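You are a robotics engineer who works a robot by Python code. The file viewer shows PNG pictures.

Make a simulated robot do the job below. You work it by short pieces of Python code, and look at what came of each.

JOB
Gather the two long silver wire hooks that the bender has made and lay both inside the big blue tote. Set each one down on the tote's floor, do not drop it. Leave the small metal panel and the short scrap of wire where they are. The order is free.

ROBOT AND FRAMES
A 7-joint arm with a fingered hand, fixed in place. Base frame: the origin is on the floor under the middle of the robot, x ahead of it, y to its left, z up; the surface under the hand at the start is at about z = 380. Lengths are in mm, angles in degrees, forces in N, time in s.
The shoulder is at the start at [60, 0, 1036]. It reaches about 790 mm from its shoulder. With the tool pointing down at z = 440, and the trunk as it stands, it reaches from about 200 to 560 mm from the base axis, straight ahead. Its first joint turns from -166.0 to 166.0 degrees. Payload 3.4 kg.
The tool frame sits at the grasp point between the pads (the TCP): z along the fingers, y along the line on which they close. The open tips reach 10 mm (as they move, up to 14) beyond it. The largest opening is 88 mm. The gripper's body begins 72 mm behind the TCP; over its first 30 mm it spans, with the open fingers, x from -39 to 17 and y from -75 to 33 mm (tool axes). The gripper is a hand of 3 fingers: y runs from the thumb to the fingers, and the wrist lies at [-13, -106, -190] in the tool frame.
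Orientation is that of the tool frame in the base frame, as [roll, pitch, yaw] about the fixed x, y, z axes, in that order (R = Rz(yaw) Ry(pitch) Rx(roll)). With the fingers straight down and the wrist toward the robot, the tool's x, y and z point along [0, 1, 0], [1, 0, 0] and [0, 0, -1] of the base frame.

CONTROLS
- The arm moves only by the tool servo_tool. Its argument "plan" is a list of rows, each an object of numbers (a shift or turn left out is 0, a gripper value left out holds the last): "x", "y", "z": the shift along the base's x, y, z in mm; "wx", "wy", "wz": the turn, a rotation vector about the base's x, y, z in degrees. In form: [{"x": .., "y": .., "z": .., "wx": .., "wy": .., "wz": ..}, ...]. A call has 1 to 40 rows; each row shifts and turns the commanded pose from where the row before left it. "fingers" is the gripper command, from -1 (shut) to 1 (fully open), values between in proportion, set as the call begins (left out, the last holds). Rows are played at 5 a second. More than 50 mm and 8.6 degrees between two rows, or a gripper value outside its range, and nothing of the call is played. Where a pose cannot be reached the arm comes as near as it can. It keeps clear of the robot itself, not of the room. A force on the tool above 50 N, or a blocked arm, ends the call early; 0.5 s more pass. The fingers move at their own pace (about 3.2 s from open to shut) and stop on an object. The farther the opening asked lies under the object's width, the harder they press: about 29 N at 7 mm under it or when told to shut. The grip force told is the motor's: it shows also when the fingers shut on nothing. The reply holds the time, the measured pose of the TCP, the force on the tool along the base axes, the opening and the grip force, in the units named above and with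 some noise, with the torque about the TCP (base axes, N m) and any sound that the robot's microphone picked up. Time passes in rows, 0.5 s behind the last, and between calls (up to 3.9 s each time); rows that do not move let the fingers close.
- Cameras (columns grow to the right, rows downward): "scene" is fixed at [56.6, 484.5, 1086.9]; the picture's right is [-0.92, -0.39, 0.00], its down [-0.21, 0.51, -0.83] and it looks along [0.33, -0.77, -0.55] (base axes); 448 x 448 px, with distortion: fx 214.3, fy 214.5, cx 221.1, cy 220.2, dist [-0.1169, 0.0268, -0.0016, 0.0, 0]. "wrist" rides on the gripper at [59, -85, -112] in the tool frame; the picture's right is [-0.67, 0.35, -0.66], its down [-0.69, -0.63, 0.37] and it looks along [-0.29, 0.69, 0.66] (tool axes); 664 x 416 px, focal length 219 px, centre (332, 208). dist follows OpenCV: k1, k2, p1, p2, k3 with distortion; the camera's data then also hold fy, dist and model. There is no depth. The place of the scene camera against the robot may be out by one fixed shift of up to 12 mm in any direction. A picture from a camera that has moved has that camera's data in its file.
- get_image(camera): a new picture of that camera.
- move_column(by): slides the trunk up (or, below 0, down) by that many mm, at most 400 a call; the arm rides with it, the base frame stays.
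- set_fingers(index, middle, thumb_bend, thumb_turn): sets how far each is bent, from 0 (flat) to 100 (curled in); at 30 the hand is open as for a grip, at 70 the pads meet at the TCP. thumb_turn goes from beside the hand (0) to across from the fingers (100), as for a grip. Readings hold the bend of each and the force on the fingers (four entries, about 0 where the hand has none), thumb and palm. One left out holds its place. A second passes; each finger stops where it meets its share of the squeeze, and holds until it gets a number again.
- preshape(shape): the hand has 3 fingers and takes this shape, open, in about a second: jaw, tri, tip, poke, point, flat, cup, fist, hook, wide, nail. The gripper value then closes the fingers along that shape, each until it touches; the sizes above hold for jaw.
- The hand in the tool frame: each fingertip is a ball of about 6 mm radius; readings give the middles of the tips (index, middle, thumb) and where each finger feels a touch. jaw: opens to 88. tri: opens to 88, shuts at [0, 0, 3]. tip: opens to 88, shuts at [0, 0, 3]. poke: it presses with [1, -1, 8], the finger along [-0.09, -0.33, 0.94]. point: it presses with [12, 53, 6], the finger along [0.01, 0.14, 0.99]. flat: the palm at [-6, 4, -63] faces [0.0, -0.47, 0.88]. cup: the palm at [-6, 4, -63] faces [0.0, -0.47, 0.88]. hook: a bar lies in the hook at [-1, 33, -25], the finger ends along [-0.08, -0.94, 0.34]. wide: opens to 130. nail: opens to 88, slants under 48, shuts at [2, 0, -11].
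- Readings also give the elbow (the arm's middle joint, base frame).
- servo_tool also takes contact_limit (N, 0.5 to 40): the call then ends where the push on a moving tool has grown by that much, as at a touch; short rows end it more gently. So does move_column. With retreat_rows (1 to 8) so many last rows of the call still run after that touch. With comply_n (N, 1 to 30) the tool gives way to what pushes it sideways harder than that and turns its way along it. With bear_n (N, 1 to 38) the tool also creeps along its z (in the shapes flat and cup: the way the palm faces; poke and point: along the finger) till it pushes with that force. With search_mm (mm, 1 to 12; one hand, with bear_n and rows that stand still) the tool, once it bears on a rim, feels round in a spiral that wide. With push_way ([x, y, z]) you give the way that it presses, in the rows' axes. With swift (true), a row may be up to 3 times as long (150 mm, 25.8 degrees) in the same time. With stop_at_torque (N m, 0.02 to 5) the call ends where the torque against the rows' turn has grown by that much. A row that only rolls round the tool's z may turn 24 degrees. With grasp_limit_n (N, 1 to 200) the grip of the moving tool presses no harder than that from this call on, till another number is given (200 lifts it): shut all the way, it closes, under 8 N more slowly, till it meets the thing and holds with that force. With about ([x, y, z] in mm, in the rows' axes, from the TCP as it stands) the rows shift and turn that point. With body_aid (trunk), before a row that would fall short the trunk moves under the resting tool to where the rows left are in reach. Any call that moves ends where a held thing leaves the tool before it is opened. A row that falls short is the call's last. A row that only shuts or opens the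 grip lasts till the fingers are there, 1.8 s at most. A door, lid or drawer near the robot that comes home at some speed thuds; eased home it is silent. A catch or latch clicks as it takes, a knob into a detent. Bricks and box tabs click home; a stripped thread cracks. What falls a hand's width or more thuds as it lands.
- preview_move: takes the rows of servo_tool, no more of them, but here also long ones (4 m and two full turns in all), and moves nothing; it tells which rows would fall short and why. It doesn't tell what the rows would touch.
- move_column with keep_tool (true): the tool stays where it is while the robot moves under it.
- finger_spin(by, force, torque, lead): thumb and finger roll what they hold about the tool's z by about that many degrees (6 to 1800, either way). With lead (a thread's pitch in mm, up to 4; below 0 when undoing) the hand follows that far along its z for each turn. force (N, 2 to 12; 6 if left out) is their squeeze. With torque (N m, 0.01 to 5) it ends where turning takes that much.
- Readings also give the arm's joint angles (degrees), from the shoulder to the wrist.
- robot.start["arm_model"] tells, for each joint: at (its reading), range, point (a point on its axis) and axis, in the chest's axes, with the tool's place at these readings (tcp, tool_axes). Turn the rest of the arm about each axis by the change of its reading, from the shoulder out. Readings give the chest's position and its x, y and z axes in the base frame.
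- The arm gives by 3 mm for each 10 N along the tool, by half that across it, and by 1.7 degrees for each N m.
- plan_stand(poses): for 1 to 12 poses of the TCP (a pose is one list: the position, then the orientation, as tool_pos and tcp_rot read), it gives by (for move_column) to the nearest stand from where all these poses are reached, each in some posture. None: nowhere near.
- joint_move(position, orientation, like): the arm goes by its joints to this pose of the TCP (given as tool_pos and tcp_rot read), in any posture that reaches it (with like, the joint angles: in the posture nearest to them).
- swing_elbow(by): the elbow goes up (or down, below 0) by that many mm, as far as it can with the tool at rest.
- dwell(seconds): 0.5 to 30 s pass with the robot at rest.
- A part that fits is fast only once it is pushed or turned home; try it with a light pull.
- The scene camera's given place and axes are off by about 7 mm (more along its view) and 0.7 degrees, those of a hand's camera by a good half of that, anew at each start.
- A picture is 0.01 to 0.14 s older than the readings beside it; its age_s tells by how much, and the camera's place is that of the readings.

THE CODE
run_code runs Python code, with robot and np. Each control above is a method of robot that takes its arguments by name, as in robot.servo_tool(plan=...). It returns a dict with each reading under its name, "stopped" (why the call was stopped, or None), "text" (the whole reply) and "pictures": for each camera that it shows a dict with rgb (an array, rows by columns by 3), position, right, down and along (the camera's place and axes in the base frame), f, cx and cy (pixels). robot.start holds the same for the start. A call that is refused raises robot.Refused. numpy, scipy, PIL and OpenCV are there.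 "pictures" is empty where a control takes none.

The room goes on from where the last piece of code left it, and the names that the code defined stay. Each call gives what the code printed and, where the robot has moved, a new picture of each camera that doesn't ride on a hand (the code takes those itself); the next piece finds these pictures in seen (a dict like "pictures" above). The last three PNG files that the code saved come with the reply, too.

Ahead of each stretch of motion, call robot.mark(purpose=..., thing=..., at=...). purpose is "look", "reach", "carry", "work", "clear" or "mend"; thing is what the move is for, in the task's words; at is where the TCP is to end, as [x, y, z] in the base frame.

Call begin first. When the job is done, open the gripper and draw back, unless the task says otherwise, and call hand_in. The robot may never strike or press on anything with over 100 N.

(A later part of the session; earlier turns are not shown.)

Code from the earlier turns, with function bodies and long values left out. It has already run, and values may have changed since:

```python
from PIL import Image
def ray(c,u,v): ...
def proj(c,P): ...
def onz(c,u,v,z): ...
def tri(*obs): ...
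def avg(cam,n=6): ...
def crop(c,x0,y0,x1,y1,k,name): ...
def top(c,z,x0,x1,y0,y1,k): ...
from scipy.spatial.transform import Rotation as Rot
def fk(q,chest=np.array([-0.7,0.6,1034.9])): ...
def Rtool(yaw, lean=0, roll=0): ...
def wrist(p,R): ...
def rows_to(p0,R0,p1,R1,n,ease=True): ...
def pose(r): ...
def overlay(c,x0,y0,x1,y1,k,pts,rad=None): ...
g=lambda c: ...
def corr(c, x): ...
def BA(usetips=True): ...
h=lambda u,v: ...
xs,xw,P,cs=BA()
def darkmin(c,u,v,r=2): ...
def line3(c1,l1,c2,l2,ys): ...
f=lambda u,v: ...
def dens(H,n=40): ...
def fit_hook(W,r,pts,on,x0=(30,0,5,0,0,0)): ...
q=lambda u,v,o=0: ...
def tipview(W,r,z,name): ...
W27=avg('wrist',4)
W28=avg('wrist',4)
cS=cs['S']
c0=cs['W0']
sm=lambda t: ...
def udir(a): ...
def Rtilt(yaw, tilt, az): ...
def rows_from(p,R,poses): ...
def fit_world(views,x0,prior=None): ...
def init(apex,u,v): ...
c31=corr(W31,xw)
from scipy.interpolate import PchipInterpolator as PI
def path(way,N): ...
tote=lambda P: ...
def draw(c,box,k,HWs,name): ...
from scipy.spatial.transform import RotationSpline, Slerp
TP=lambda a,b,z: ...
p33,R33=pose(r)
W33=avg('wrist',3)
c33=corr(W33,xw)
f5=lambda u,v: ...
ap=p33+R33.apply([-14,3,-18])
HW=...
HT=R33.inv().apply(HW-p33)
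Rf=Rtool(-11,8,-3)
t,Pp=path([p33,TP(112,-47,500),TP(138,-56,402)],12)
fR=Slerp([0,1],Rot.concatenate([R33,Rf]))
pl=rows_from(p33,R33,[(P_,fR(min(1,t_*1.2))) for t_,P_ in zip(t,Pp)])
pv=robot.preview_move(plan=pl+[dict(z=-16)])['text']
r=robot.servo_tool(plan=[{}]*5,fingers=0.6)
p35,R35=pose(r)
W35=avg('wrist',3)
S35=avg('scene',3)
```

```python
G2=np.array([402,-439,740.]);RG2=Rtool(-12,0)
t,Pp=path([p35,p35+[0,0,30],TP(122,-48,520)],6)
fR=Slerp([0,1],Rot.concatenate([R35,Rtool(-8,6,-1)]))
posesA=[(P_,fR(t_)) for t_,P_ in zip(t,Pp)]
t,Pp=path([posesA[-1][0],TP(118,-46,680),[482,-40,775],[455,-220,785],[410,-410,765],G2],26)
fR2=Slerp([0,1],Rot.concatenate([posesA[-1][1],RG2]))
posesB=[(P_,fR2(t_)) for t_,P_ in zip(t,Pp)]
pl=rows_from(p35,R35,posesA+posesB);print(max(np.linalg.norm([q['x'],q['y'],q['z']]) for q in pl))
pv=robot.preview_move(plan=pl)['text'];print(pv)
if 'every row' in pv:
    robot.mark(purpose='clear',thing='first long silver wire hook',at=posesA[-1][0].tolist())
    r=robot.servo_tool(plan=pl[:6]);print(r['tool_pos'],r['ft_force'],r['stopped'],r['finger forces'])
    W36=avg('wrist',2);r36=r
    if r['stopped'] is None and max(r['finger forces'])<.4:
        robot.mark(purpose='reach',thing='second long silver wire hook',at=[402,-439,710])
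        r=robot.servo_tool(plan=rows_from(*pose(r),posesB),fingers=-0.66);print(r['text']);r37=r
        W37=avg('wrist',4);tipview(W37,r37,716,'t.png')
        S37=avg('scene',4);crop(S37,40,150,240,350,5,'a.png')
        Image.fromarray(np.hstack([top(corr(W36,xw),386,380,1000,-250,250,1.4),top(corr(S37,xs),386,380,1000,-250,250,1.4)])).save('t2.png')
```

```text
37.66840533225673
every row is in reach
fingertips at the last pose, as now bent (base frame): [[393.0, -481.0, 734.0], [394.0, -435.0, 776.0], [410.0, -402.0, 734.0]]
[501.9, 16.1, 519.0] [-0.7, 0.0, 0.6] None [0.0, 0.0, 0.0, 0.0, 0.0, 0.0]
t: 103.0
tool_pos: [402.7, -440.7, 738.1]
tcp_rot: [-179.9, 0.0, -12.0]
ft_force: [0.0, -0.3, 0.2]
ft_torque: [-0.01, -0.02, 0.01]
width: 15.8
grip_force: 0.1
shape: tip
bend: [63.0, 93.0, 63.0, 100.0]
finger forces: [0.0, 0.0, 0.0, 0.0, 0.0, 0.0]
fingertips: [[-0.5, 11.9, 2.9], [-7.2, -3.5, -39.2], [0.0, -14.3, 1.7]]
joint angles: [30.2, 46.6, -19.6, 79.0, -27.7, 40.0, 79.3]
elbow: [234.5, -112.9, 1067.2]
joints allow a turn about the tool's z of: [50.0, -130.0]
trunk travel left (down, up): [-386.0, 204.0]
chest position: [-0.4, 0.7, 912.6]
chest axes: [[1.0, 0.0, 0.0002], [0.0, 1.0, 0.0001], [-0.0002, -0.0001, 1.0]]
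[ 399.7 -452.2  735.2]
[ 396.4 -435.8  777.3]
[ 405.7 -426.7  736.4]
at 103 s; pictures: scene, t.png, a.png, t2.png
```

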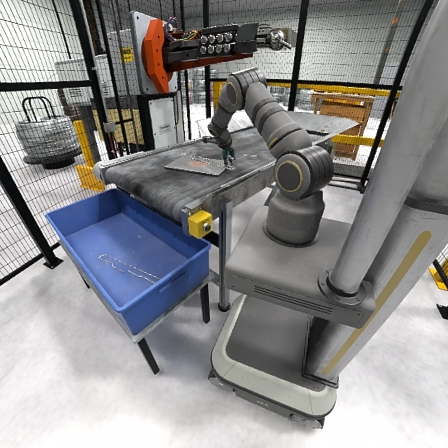

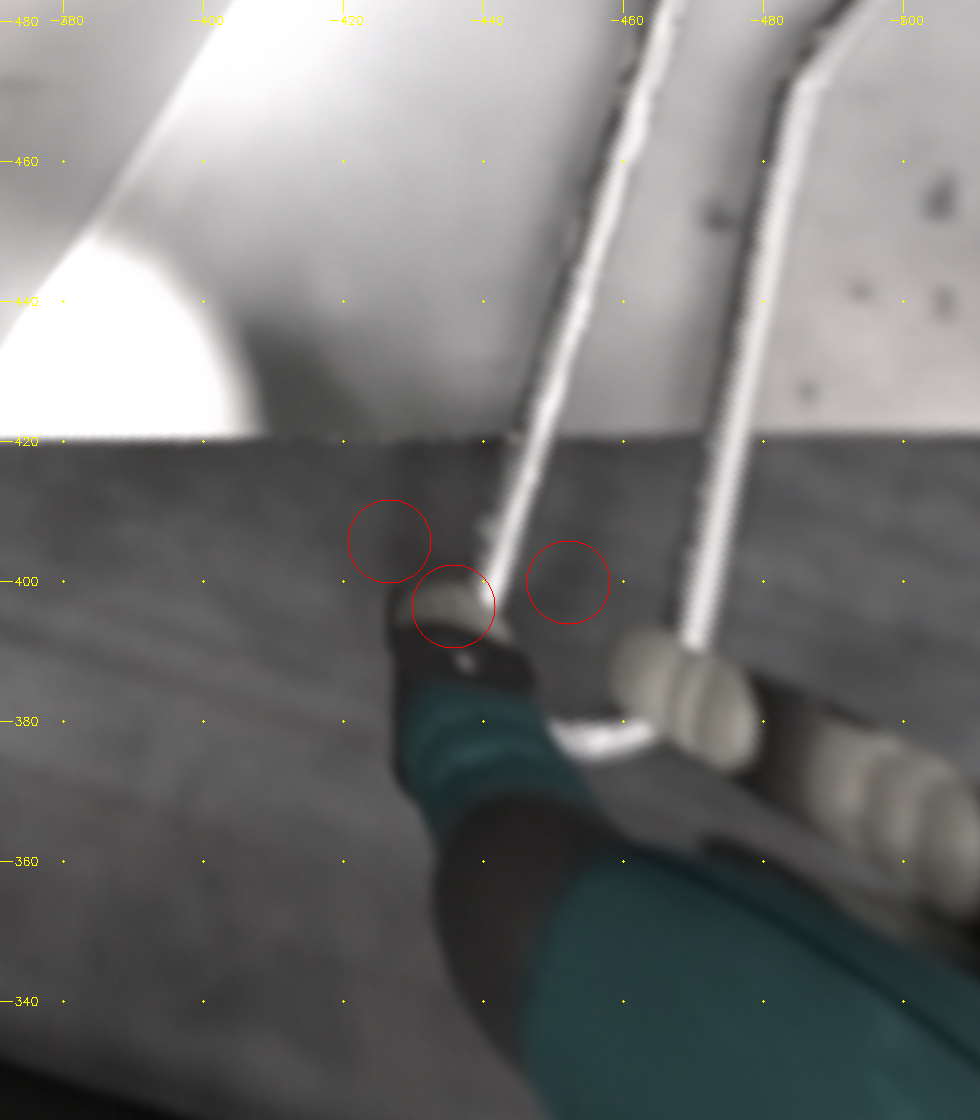

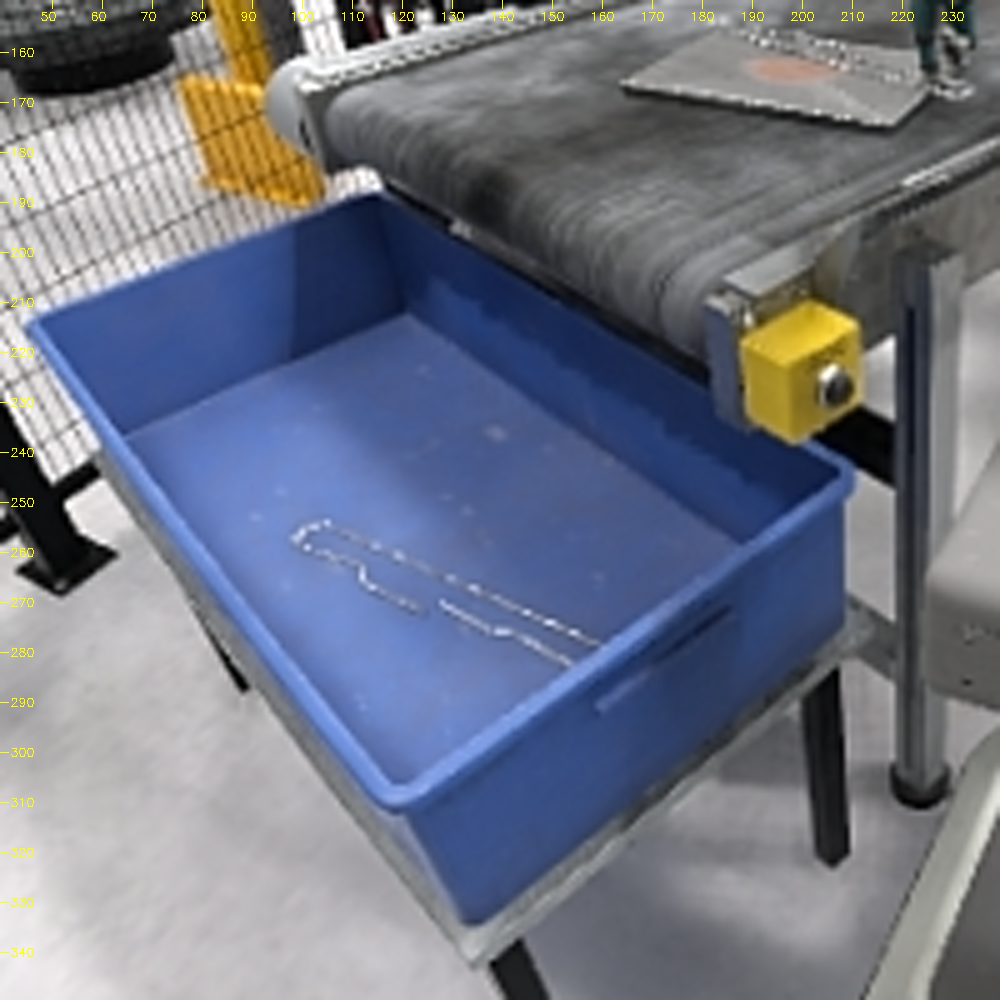

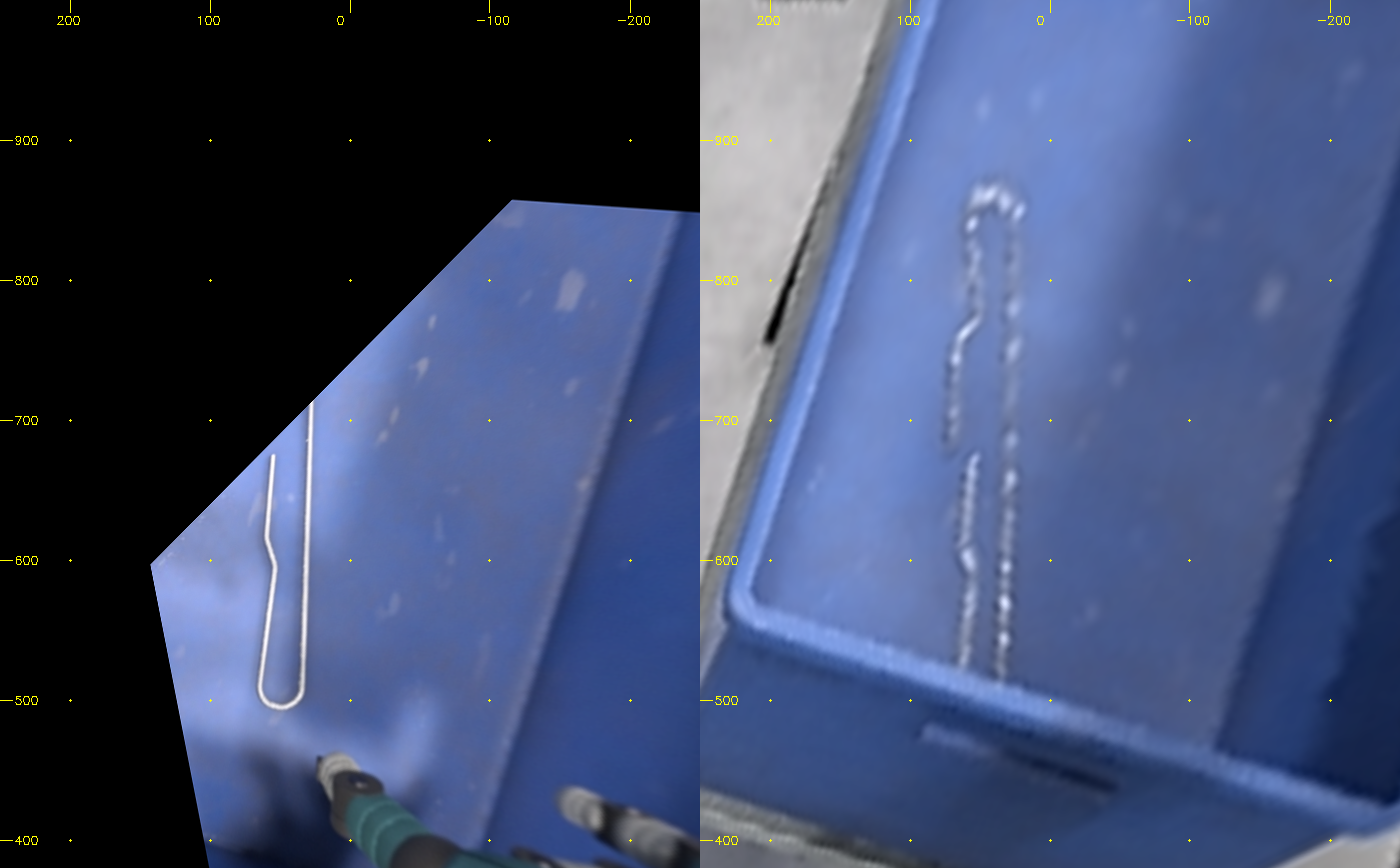

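```python
pl=[dict(x=-1,y=.2,z=-4),dict(z=-5),dict(z=-5),dict(z=-5),dict(z=-4),dict(z=-2.5),dict(z=-1.5),dict(z=-.6)]
r=robot.servo_tool(plan=pl,contact_limit=2.5);print(r['tool_pos'],r['ft_force'],r['stopped'],r.get('touch'))
crop(avg('wrist',3),270,180,390,320,7,'a.png')
if r['tool_pos'][2]<713:
    r=robot.servo_tool(plan=[{}],fingers=-1,grasp_limit_n=18);print(r['text']);r38=r;p38,R38=pose(r)
    W38=avg('wrist',3);crop(W38,270,180,390,320,7,'b.png')
```

```text
[401.4, -438.5, 709.7] [-0.6, 0.0, -0.3] None [[2.9, 15.3, 10.0], None, None]
t: 106.5
tool_pos: [401.6, -438.4, 709.3]
tcp_rot: [-179.8, 0.0, -12.0]
ft_force: [-0.3, 0.2, 0.4]
mean force: [-0.28, -0.17, 0.41]
ft_torque: [0.01, -0.02, -0.03]
width: 0.1
grip_force: 17.9
shape: tip
bend: [71.0, 96.0, 71.0, 100.0]
finger forces: [1.4, 0.0, 0.1, 0.0, 0.0, 0.0]
fingertips: [[1.3, 2.3, 1.9], [-7.0, -2.9, -43.2], [-2.2, -1.6, 0.7]]
touch: [[2.9, 3.8, -10.6], -, -]
joint angles: [29.5, 50.0, -20.4, 79.3, -27.9, 37.1, 81.7]
elbow: [243.9, -119.9, 1054.2]
joints allow a turn about the tool's z of: [50.0, -130.0]
trunk travel left (down, up): [-386.0, 204.0]
chest position: [-0.3, 0.7, 912.6]
chest axes: [[1.0, 0.0, 0.0001], [0.0, 1.0, 0.0001], [-0.0001, -0.0001, 1.0]]
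at 107 s; pictures: scene, a.png, b.png
```

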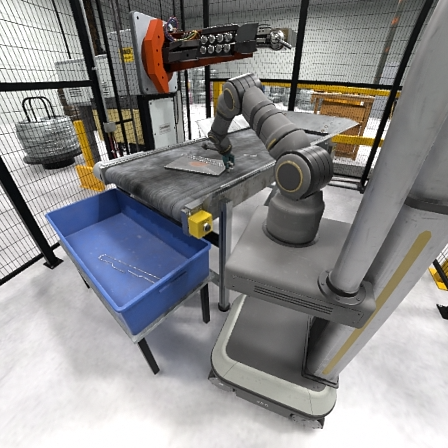

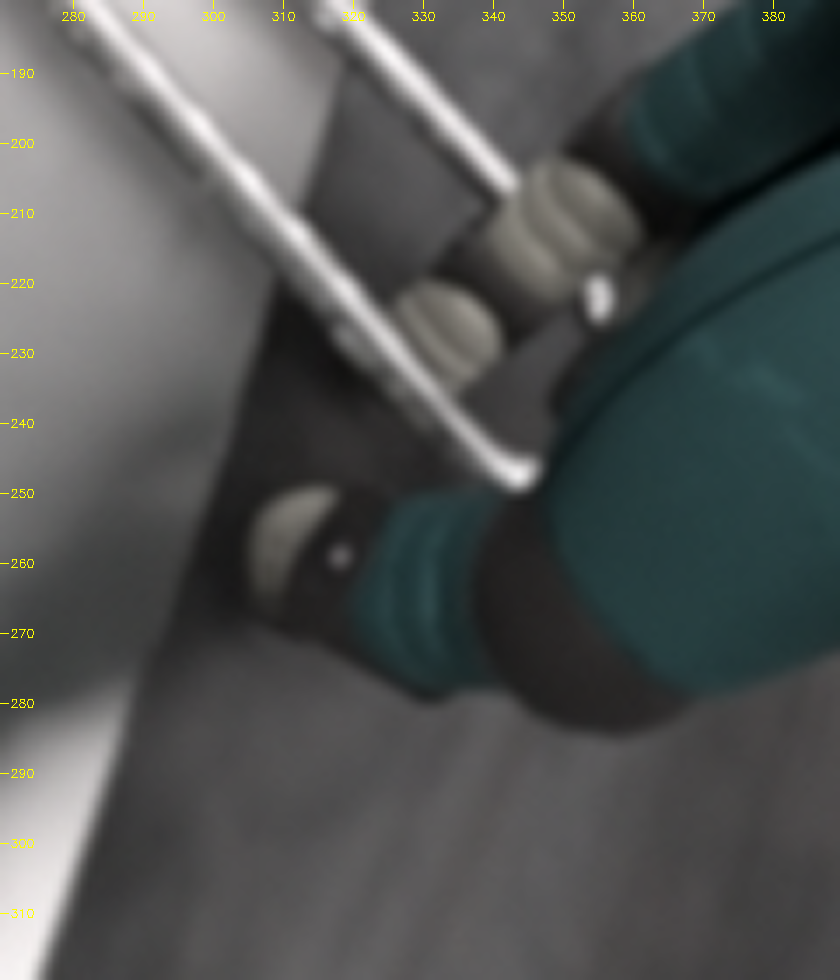

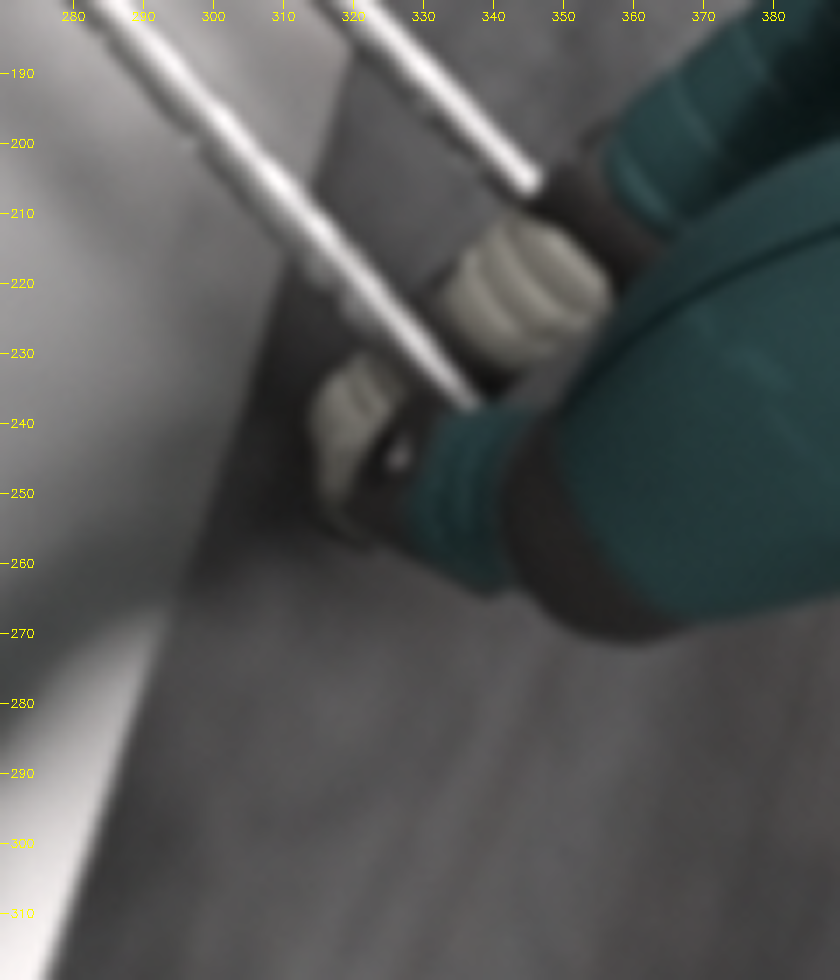

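```python
t,Pp=path([p38,[392,-433,730],[376,-422,780],[392,-408,880],[435,-378,980],[472,-345,1035]],26)
poses=[(P_,Rtilt(-12+8*sm(t_/.3)+4*sm((t_-.3)/.7),18*sm((t_-.35)/.65),-48)) for t_,P_ in zip(t,Pp)]
print(np.linalg.norm(wrist(*poses[-1])-[60,0,913]))
pl=rows_from(p38,R38,poses)
pv=robot.preview_move(plan=pl)['text'];print(pv)
if 'every row' in pv:
    robot.mark(purpose='carry',thing='second long silver wire hook',at=[505,-30,393])
    r=robot.servo_tool(plan=pl);print(r['text']);r39=r;p39,R39=pose(r)
    W39=avg('wrist',3);S39=avg('scene',3)
    Image.fromarray(W39['rgb']).resize((1328,832),Image.LANCZOS).save('w.png')
    crop(S39,140,50,280,190,7,'a.png')
```

```text
496.8688082249804
every row is in reach
fingertips at the last pose, as now bent (base frame): [[474.0, -349.0, 1033.0], [456.0, -333.0, 1074.0], [470.0, -344.0, 1034.0]]
t: 112.4
tool_pos: [471.6, -345.0, 1033.1]
tcp_rot: [166.4, -12.1, 1.4]
ft_force: [0.1, 0.8, -0.7]
ft_torque: [-0.04, 0.03, -0.03]
width: 0.1
grip_force: 17.9
shape: tip
bend: [73.0, 100.0, 74.0, 100.0]
finger forces: [1.4, 3.3, 0.0, 0.0, 5.2, 0.1]
fingertips: [[3.7, -2.6, 0.3], [-6.7, -2.4, -50.1], [-5.1, 2.5, -0.7]]
touch: [[1.9, 1.0, -15.0], [-10.6, 5.8, -24.8], [-0.6, -2.5, -18.3]]
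joint angles: [16.1, 15.9, -16.1, 75.1, -38.6, 57.4, 75.9]
elbow: [153.7, -37.9, 1159.2]
joints allow a turn about the tool's z of: [40.0, -130.0]
trunk travel left (down, up): [-386.0, 204.0]
chest position: [-0.4, 0.9, 913.0]
chest axes: [[1.0, 0.0, 0.0002], [0.0, 1.0, -0.0001], [-0.0002, 0.0001, 1.0]]
at 112 s; pictures: scene, w.png, a.png
```

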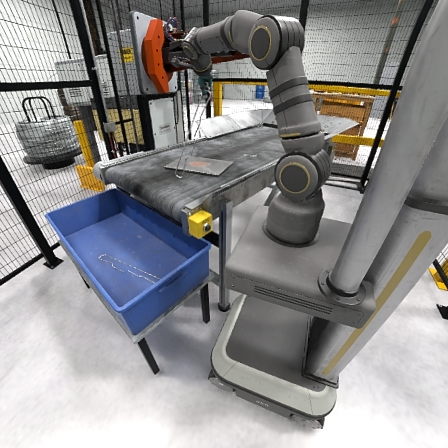

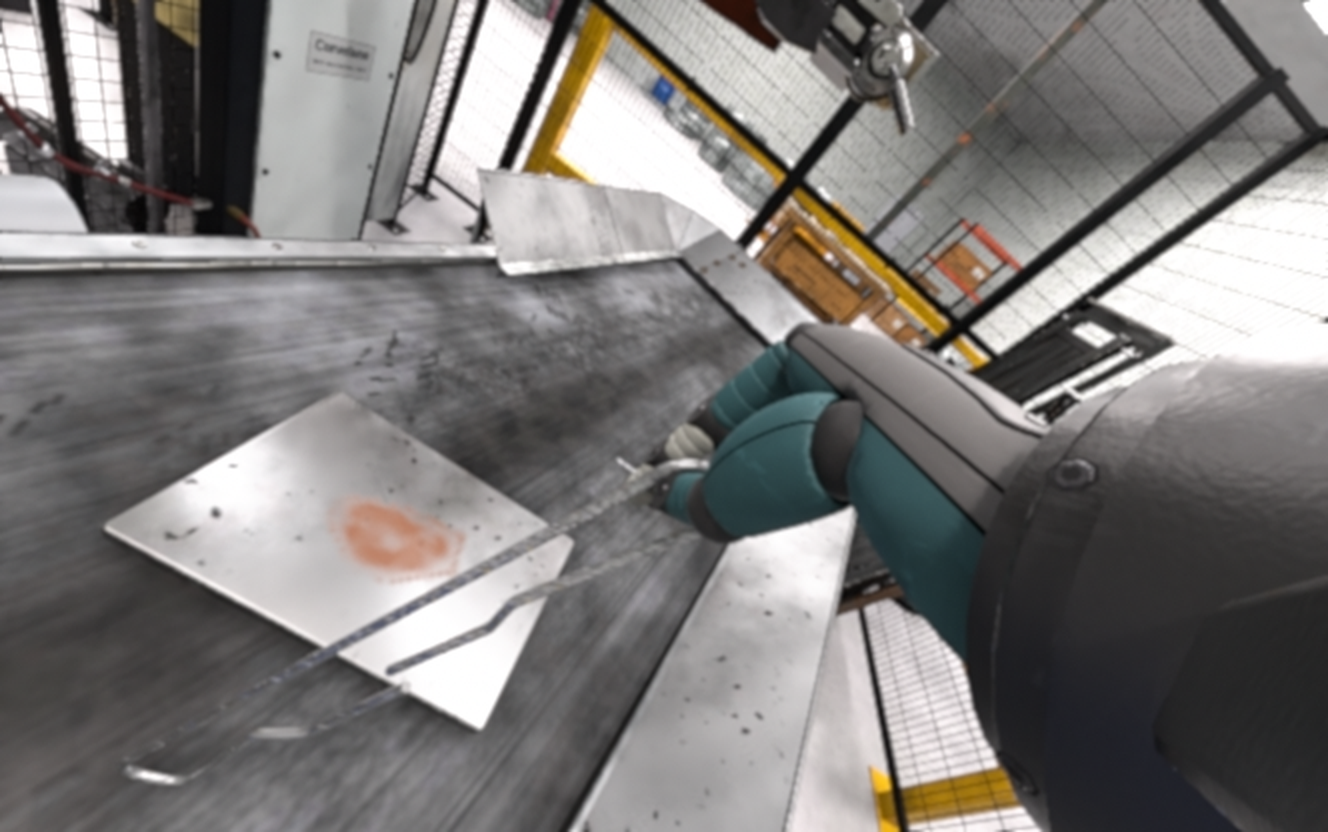

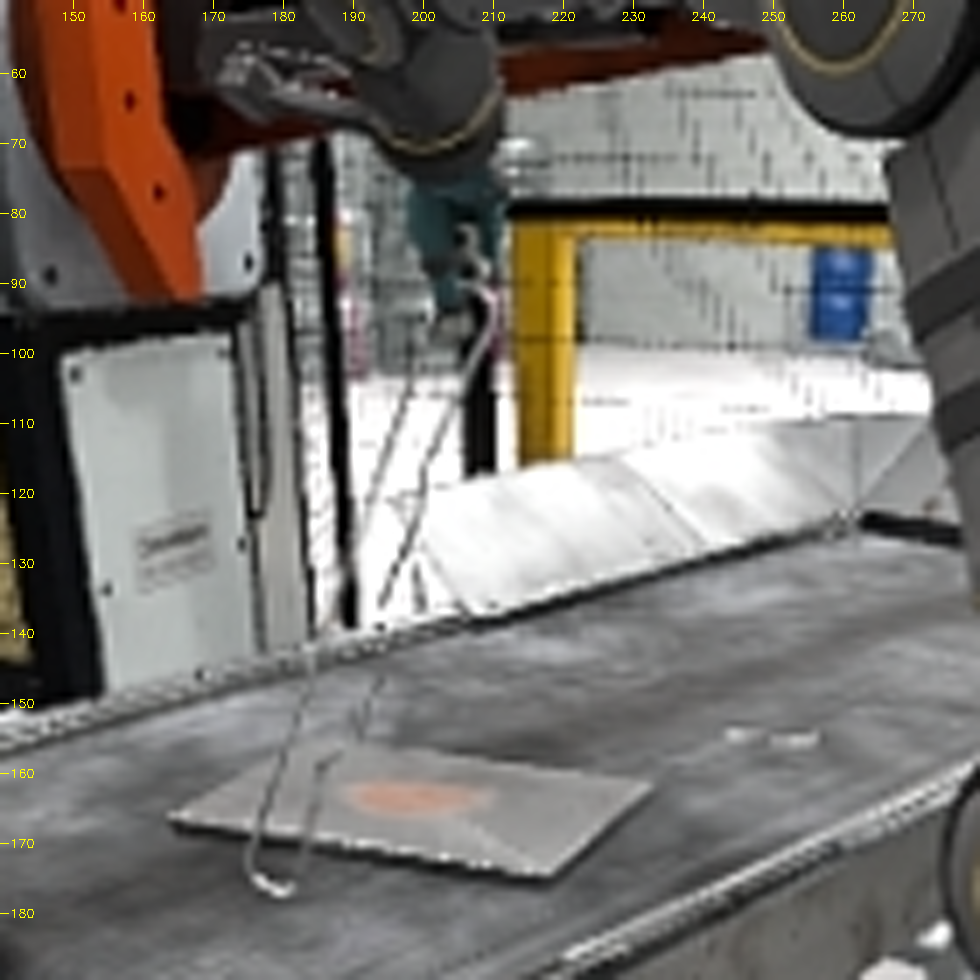

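```python
c39=corr(W39,xw);f7=lambda u,v:(140+u/7-.5,50+v/7-.5)
ap=p39+R39.apply([-10,5,-24])
x39,HW=fit_world([(c39,{0:h(389,670),19:h(404,689),18:h(305,732),17:h(255,735),2:h(515,603),1:h(488,628)},[h(260,686),h(440,590),h(600,506),h(600,570),h(128,768)]),(cS,{13:f7(270,888)},[f7(270,790),f7(385,450),f7(445,430),f7(400,560),f7(308,840)])],init(ap,[.35,.2,-.9],[-1,0,0]),ap)
HT=R39.inv().apply(HW-p39);print(HT[[3,4,5,6,7,8,9]].round().tolist())
t,Pp=path([p39,[474,-310,1062],[478,-160,1068],[490,-45,1020],[510,8,900],[520,16,755]],30)
for yaw,lean,roll in ((-22,20,-18),(-18,20,-22),(-25,18,-14)):
    RB=Rtool(yaw,lean,roll);print(RB.as_euler('xyz',degrees=True).round(),'end',tote(Pp[-1]+RB.apply(HT[13])),(Pp[-1]+RB.apply(HT[13])).round())
RB=Rtool(-18,20,-21);fR=Slerp([0,1],Rot.concatenate([R39,RB]))
poses=[(P_,fR(sm((t_-.1)/.85))) for t_,P_ in zip(t,Pp)]
for P_,R_ in poses[2::3]:print(tote(P_),'end',tote(P_+R_.apply(HT[13])),'wrist',tote(wrist(P_,R_)),np.linalg.norm(wrist(P_,R_)-[60,0,914]).round())
keys=[(Pp[-1],RB),(TP(134,-44,670),Rtool(-18,24,-19)),(TP(92,-46,605),Rtool(-18,18,-14)),(TP(110,-66,500),Rtool(-20,12,-9)),(TP(130,-96,404),Rtool(-24,9,-6))]
zk=-np.array([k[0][2] for k in keys]);fP=PI(zk,np.array([k[0] for k in keys]));fRk=Slerp(zk,Rot.concatenate([k[1] for k in keys]))
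for P_,R_ in keys:print(P_.round(),'end if rigid',(P_+R_.apply(HT[13])).round(),'wrist',tote(wrist(P_,R_)),np.linalg.norm(wrist(P_,R_)-[60,0,912]).round())
pl=rows_from(p39,R39,poses)
print(robot.preview_move(plan=rows_from(p39,R39,poses+[(fP(-z),fRk(-z)) for z in (700,670,640,605,570,530,490,450,404)])+[dict(z=-13)])['text'])
```

```text
rms 0.46 near [ 451.3 -344.6 1053.9] far [ 576.9 -271.1  711.9] lowest 711.1 u [ 0.35  0.2  -0.92] v [-0.92 -0.12 -0.37]
[[-29.0, -0.0, -8.0], [-28.0, 3.0, -15.0], [-23.0, 5.0, -21.0], [-15.0, 5.0, -24.0], [-7.0, 4.0, -24.0], [-1.0, 0.0, -19.0], [2.0, -3.0, -12.0]]
[161. -19. -16.] end [283.0, 1.0, 444.0] [672.  14. 444.]
[157. -18. -10.] end [279.0, -11.0, 441.0] [665.   4. 441.]
[165. -17. -21.] end [278.0, 14.0, 444.0] [671.  29. 444.]
[196.0, -377.0, 1059.0] end [274.0, -275.0, 737.0] wrist [104.0, -253.0, 1212.0] 501.0
[184.0, -333.0, 1065.0] end [262.0, -231.0, 744.0] wrist [92.0, -208.0, 1218.0] 492.0
[165.0, -269.0, 1068.0] end [248.0, -171.0, 746.0] wrist [73.0, -141.0, 1219.0] 482.0
[145.0, -198.0, 1065.0] end [240.0, -110.0, 744.0] wrist [55.0, -64.0, 1212.0] 479.0
[130.0, -125.0, 1032.0] end [239.0, -50.0, 712.0] wrist [43.0, 17.0, 1172.0] 477.0
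[127.0, -81.0, 977.0] end [250.0, -20.0, 659.0] wrist [44.0, 70.0, 1111.0] 476.0
[131.0, -55.0, 904.0] end [264.0, -7.0, 588.0] wrist [51.0, 102.0, 1032.0] 474.0
[134.0, -48.0, 842.0] end [274.0, -8.0, 528.0] wrist [57.0, 112.0, 967.0] 474.0
[137.0, -45.0, 790.0] end [278.0, -7.0, 477.0] wrist [60.0, 117.0, 915.0] 476.0
[138.0, -44.0, 755.0] end [279.0, -6.0, 442.0] wrist [61.0, 118.0, 880.0] 479.0
[520.  16. 755.] end if rigid [666.   9. 442.] wrist [61.0, 118.0, 880.0] 478.0
[516.  17. 670.] end if rigid [685.  18. 368.] wrist [45.0, 111.0, 795.0] 476.0
[476.  28. 605.] end if rigid [624.  59. 294.] wrist [21.0, 100.0, 751.0] 465.0
[487.   4. 500.] end if rigid [616.  63. 185.] wrist [63.0, 69.0, 664.0] 512.0
[496. -31. 404.] end if rigid [622.  40.  90.] wrist [101.0, 33.0, 578.0] 568.0
every row is in reach
fingertips at the last pose, as now bent (base frame): [[501.0, -30.0, 393.0], [486.0, -19.0, 441.0], [491.0, -32.0, 394.0]]
at 112 s; pictures: scene
```

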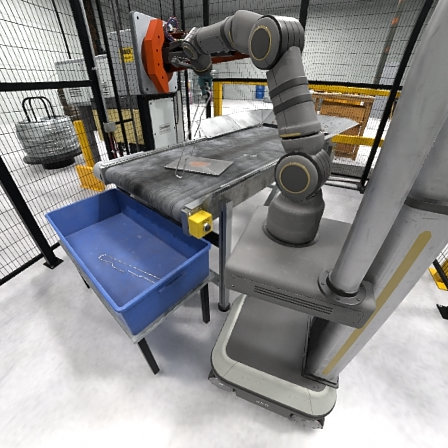

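```python
t,Pp=path([p39,[474,-318,1062],[478,-160,1070],[490,-50,1025],[508,-3,900],TP(138,-57,755)],31)
RB=Rtool(-20,20,-23);fR=Slerp([0,1],Rot.concatenate([R39,RB]))
poses=[(P_,fR(sm((t_-.1)/.88))) for t_,P_ in zip(t,Pp)]
print([tote(P_+R_.apply(HT[13])) for P_,R_ in poses[3::3]])
pl=rows_from(p39,R39,poses)
pv=robot.preview_move(plan=pl)['text'];print(pv)
if 'every row' in pv:
    r=robot.servo_tool(plan=pl);print(r['text']);r40=r;p40,R40=pose(r)
    W40=avg('wrist',3);S40=avg('scene',3)
    draw(corr(W40,xw),(0,0,664,416),2,p40+R40.apply(HT),'w.png')
    draw(corr(S40,xs),(40,90,260,330),5,p40+R40.apply(HT),'a.png')
```

```text
[[272.0, -268.0, 742.0], [260.0, -220.0, 746.0], [246.0, -161.0, 748.0], [239.0, -103.0, 742.0], [241.0, -52.0, 707.0], [253.0, -33.0, 650.0], [266.0, -30.0, 580.0], [275.0, -34.0, 522.0], [279.0, -35.0, 474.0], [280.0, -35.0, 440.0]]
every row is in reach
fingertips at the last pose, as now bent (base frame): [[520.0, 4.0, 756.0], [501.0, 28.0, 797.0], [511.0, 2.0, 757.0]]
t: 119.9
tool_pos: [516.7, 2.5, 756.5]
tcp_rot: [155.9, -18.4, -11.8]
ft_force: [-0.6, 0.8, 0.4]
ft_torque: [-0.01, 0.09, 0.01]
width: 0.1
grip_force: 18.2
shape: tip
bend: [74.0, 100.0, 76.0, 100.0]
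finger forces: [0.0, 5.7, 0.0, 0.0, 8.6, 0.0]
fingertips: [[2.3, -4.8, -0.5], [-6.7, -2.4, -50.1], [-3.3, 4.3, -2.0]]
touch: [-, [-9.6, 2.2, -26.0], [-0.6, -2.9, -19.2]]
joint angles: [-20.7, 50.0, 2.7, 81.2, -55.6, 89.7, 158.2]
elbow: [265.3, 79.4, 1054.2]
joints allow a turn about the tool's z of: [70.0, -360.0]
trunk travel left (down, up): [-386.0, 204.0]
chest position: [-0.8, 1.1, 913.3]
chest axes: [[1.0, 0.0, -0.0001], [0.0, 1.0, -0.0008], [0.0001, 0.0008, 1.0]]
at 120 s; pictures: scene, w.png, a.png
```

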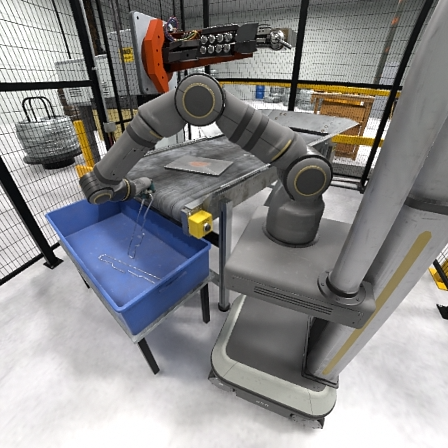

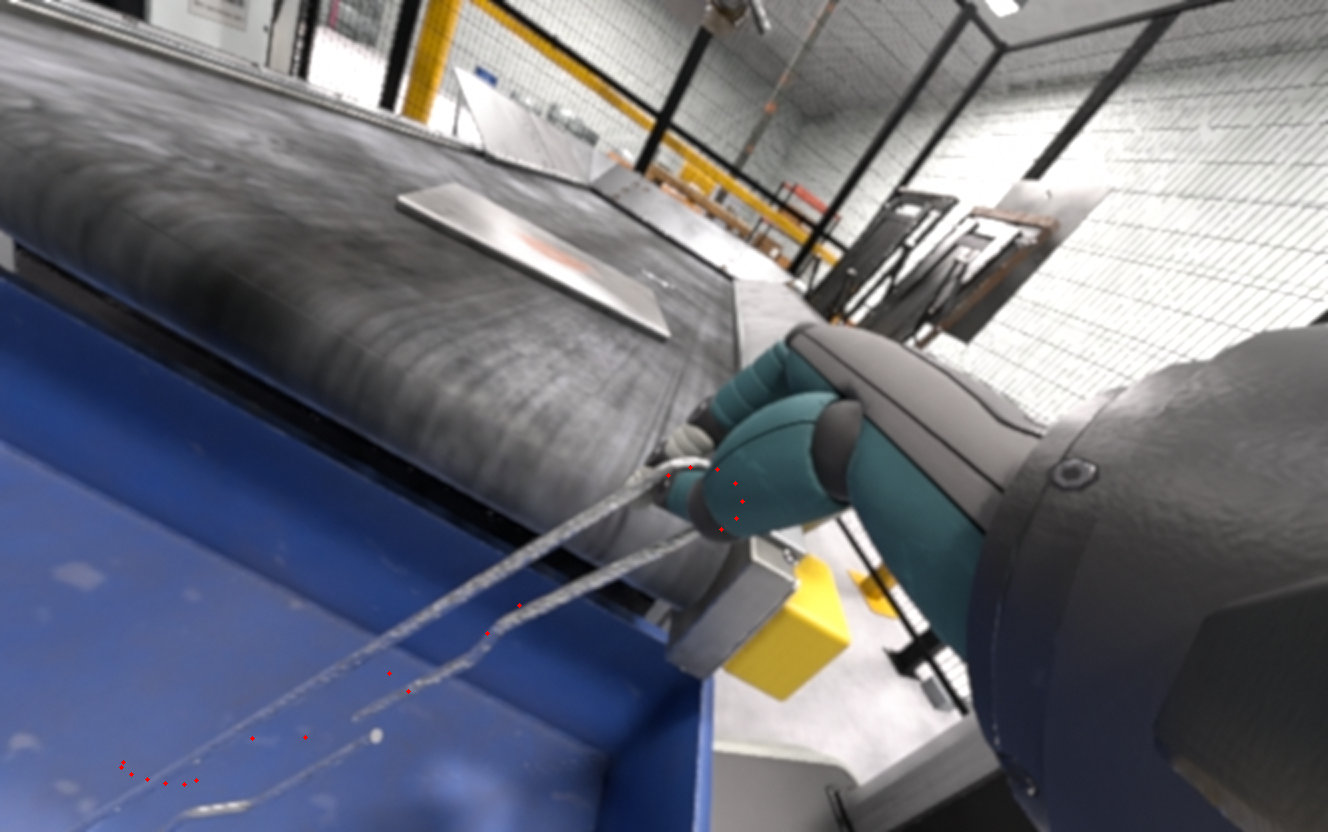

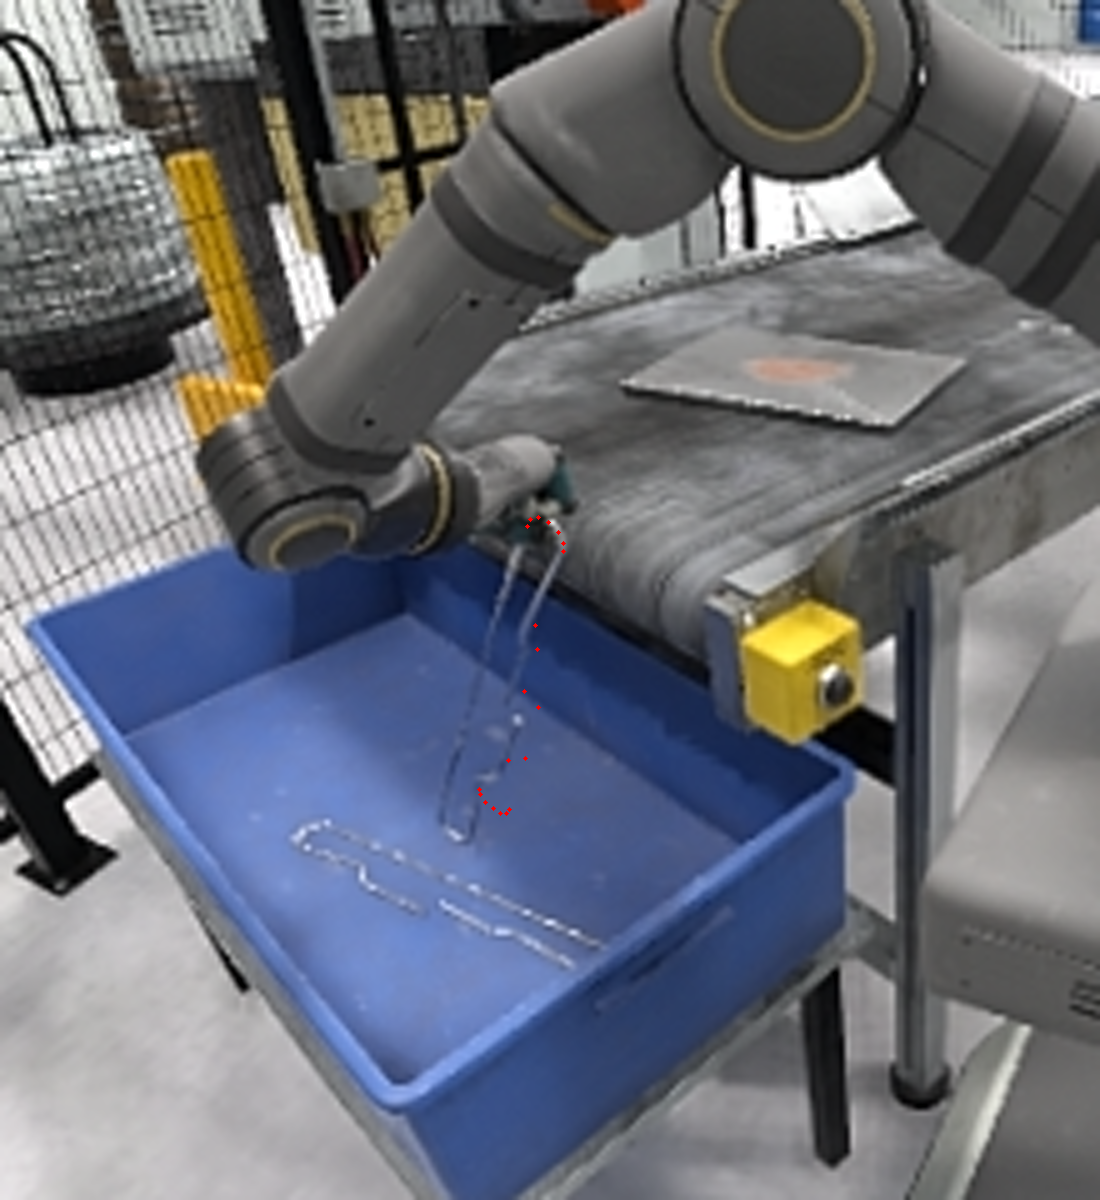

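```python
c40=corr(W40,xw);f5=lambda u,v:(40+u/5-.5,90+v/5-.5)
ap=p40+R40.apply([-10,5,-25])
x40,HW=fit_world([(c40,{0:h(354,718),19:h(376,736),18:h(246,806),17:h(183,815),2:h(498,628),1:h(470,660)},[h(80,828),h(240,727),h(450,603),h(620,497),h(660,550)]),(cS,{13:f5(456,840),19:f5(517,719)},[f5(460,740),f5(510,570),f5(540,590)])],init(ap,[.45,.08,-.88],[-.85,.2,-.45]),ap)
HT=R40.inv().apply(HW-p40)
keys=[(p40,R40),(TP(140,-66,672),Rtool(-29,23,-24)),(TP(95,-60,608),Rtool(-28,19,-17)),(TP(112,-74,500),Rtool(-28,13,-10)),(TP(130,-96,404),Rtool(-29,10,-6))]
zk=-np.array([k[0][2] for k in keys]);fP=PI(zk,np.array([k[0] for k in keys]));fRk=Slerp(zk,Rot.concatenate([k[1] for k in keys]))
for P_,R_ in keys:print(P_.round(),'end if rigid',(P_+R_.apply(HT[13])).round(),'wrist',tote(wrist(P_,R_)),np.linalg.norm(wrist(P_,R_)-[60,0,912]).round(),'knuckle',tote(P_+R_.apply([-20,40,-35])))
print(robot.preview_move(plan=rows_from(p40,R40,[(fP(-z),fRk(-z)) for z in (730,700,670,640,605,570,530,490,450,404)])+[dict(z=-13)])['text'])
print('plate corner',tri((c40,*h(797,586)),(cS,184.3,211.5)),tri((c40,*h(752,538)),(cS,180.8,208.5),(c0,260,315.5)))
```

```text
rms 0.49 near [499.1  10.5 773.9] far [668.7  23.8 443.4] lowest 441.8 u [ 0.46  0.04 -0.89] v [-0.89  0.01 -0.46]
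[517.   2. 756.] end if rigid [669.  24. 443.] wrist [68.0, 110.0, 876.0] 478.0 knuckle [107.0, -83.0, 796.0]
[515.  -6. 672.] end if rigid [679. -18. 364.] wrist [88.0, 113.0, 784.0] 511.0 knuckle [103.0, -86.0, 711.0]
[474.  14. 608.] end if rigid [638.  42. 301.] wrist [49.0, 103.0, 745.0] 488.0 knuckle [60.0, -85.0, 645.0]
[486.  -5. 500.] end if rigid [641.  68. 196.] wrist [82.0, 70.0, 661.0] 527.0 knuckle [79.0, -103.0, 536.0]
[496. -31. 404.] end if rigid [650.  63. 105.] wrist [109.0, 35.0, 577.0] 575.0 knuckle [98.0, -127.0, 439.0]
would fall short: row 11 (row 11: joint 2 at its end (1 is at the shoulder); short by 14.0 mm and 0.0 degrees; the last pose is in reach with the trunk moved by -100.0 mm; with body_aid the robot looks for a place from which the rows are in reach)
fingertips at the last pose, as now bent (base frame): [[501.0, -28.0, 392.0], [486.0, -17.0, 439.0], [491.0, -33.0, 393.0]]
plate corner (array([395.5, -25.5, 709.4]), [1.9, 1.9]) (array([419.5, -40.1, 709.8]), [6.1, 1.9, 6.1])
at 120 s; pictures: scene
```

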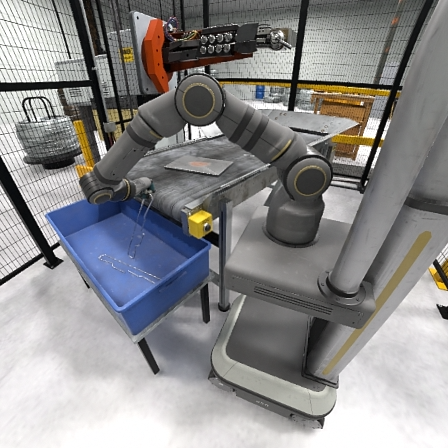

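```python
keys=[(p40,R40),(TP(140,-66,676),Rtool(-30,23,-25)),(TP(95,-60,608),Rtool(-30,20,-20)),(TP(112,-74,500),Rtool(-29,15,-13)),(TP(128,-96,404),Rtool(-28,14,-7))]
zk=-np.array([k[0][2] for k in keys]);fP=PI(zk,np.array([k[0] for k in keys]));fRk=Slerp(zk,Rot.concatenate([k[1] for k in keys]))
zs=[750,738,722,706,692,680,668,656,644,631,618,605,592,580,572]
pv=robot.preview_move(plan=rows_from(p40,R40,[(fP(-z),fRk(-z)) for z in zs+[530,490,450,404]])+[dict(z=-14)])['text'];print(pv)
if 'every row' in pv:
    r=robot.servo_tool(plan=rows_from(p40,R40,[(fP(-z),fRk(-z)) for z in zs]));print(r['text']);r41=r;p41,R41=pose(r)
    W41=avg('wrist',3);S41=avg('scene',3)
    Image.fromarray(W41['rgb']).resize((1328,832),Image.LANCZOS).save('w.png')
    crop(S41,40,130,240,330,5,'a.png')
```

```text
would fall short: row 20 (row 20: joint 2 at its end (1 is at the shoulder); short by 4.0 mm and 0.0 degrees; the last pose is in reach with the trunk moved by -100.0 mm; with body_aid the robot looks for a place from which the rows are in reach)
fingertips at the last pose, as now bent (base frame): [[499.0, -28.0, 392.0], [482.0, -15.0, 437.0], [489.0, -32.0, 392.0]]
at 120 s; pictures: scene
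```

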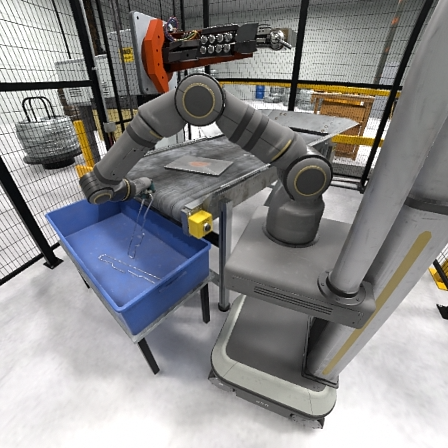

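```python
r=robot.servo_tool(plan=rows_from(p40,R40,[(fP(-z),fRk(-z)) for z in zs]));print(r['text']);r41=r;p41,R41=pose(r)
W41=avg('wrist',3);S41=avg('scene',3)
Image.fromarray(W41['rgb']).resize((1328,832),Image.LANCZOS).save('w.png')
crop(S41,40,130,240,330,5,'a.png')
```

```text
t: 123.5
tool_pos: [474.7, 12.3, 573.7]
tcp_rot: [161.1, -17.5, -23.9]
ft_force: [0.1, -0.4, 0.7]
ft_torque: [-0.02, -0.02, 0.01]
width: 0.1
grip_force: 17.4
shape: tip
bend: [74.0, 100.0, 74.0, 100.0]
finger forces: [0.0, 0.0, 0.0, 0.0, 0.1, 0.0]
fingertips: [[3.1, -7.0, -0.2], [-6.0, -1.5, -49.7], [-5.0, 3.6, -1.5]]
joint angles: [-23.6, 75.8, -1.2, 69.4, -43.1, 80.3, 172.2]
elbow: [297.4, 103.2, 943.0]
joints allow a turn about the tool's z of: [50.0, -140.0]
trunk travel left (down, up): [-386.0, 204.0]
chest position: [-0.9, 1.1, 913.1]
chest axes: [[1.0, 0.0, 0.0], [0.0, 1.0, -0.0009], [0.0, 0.0009, 1.0]]
at 124 s; pictures: scene, w.png, a.png
```

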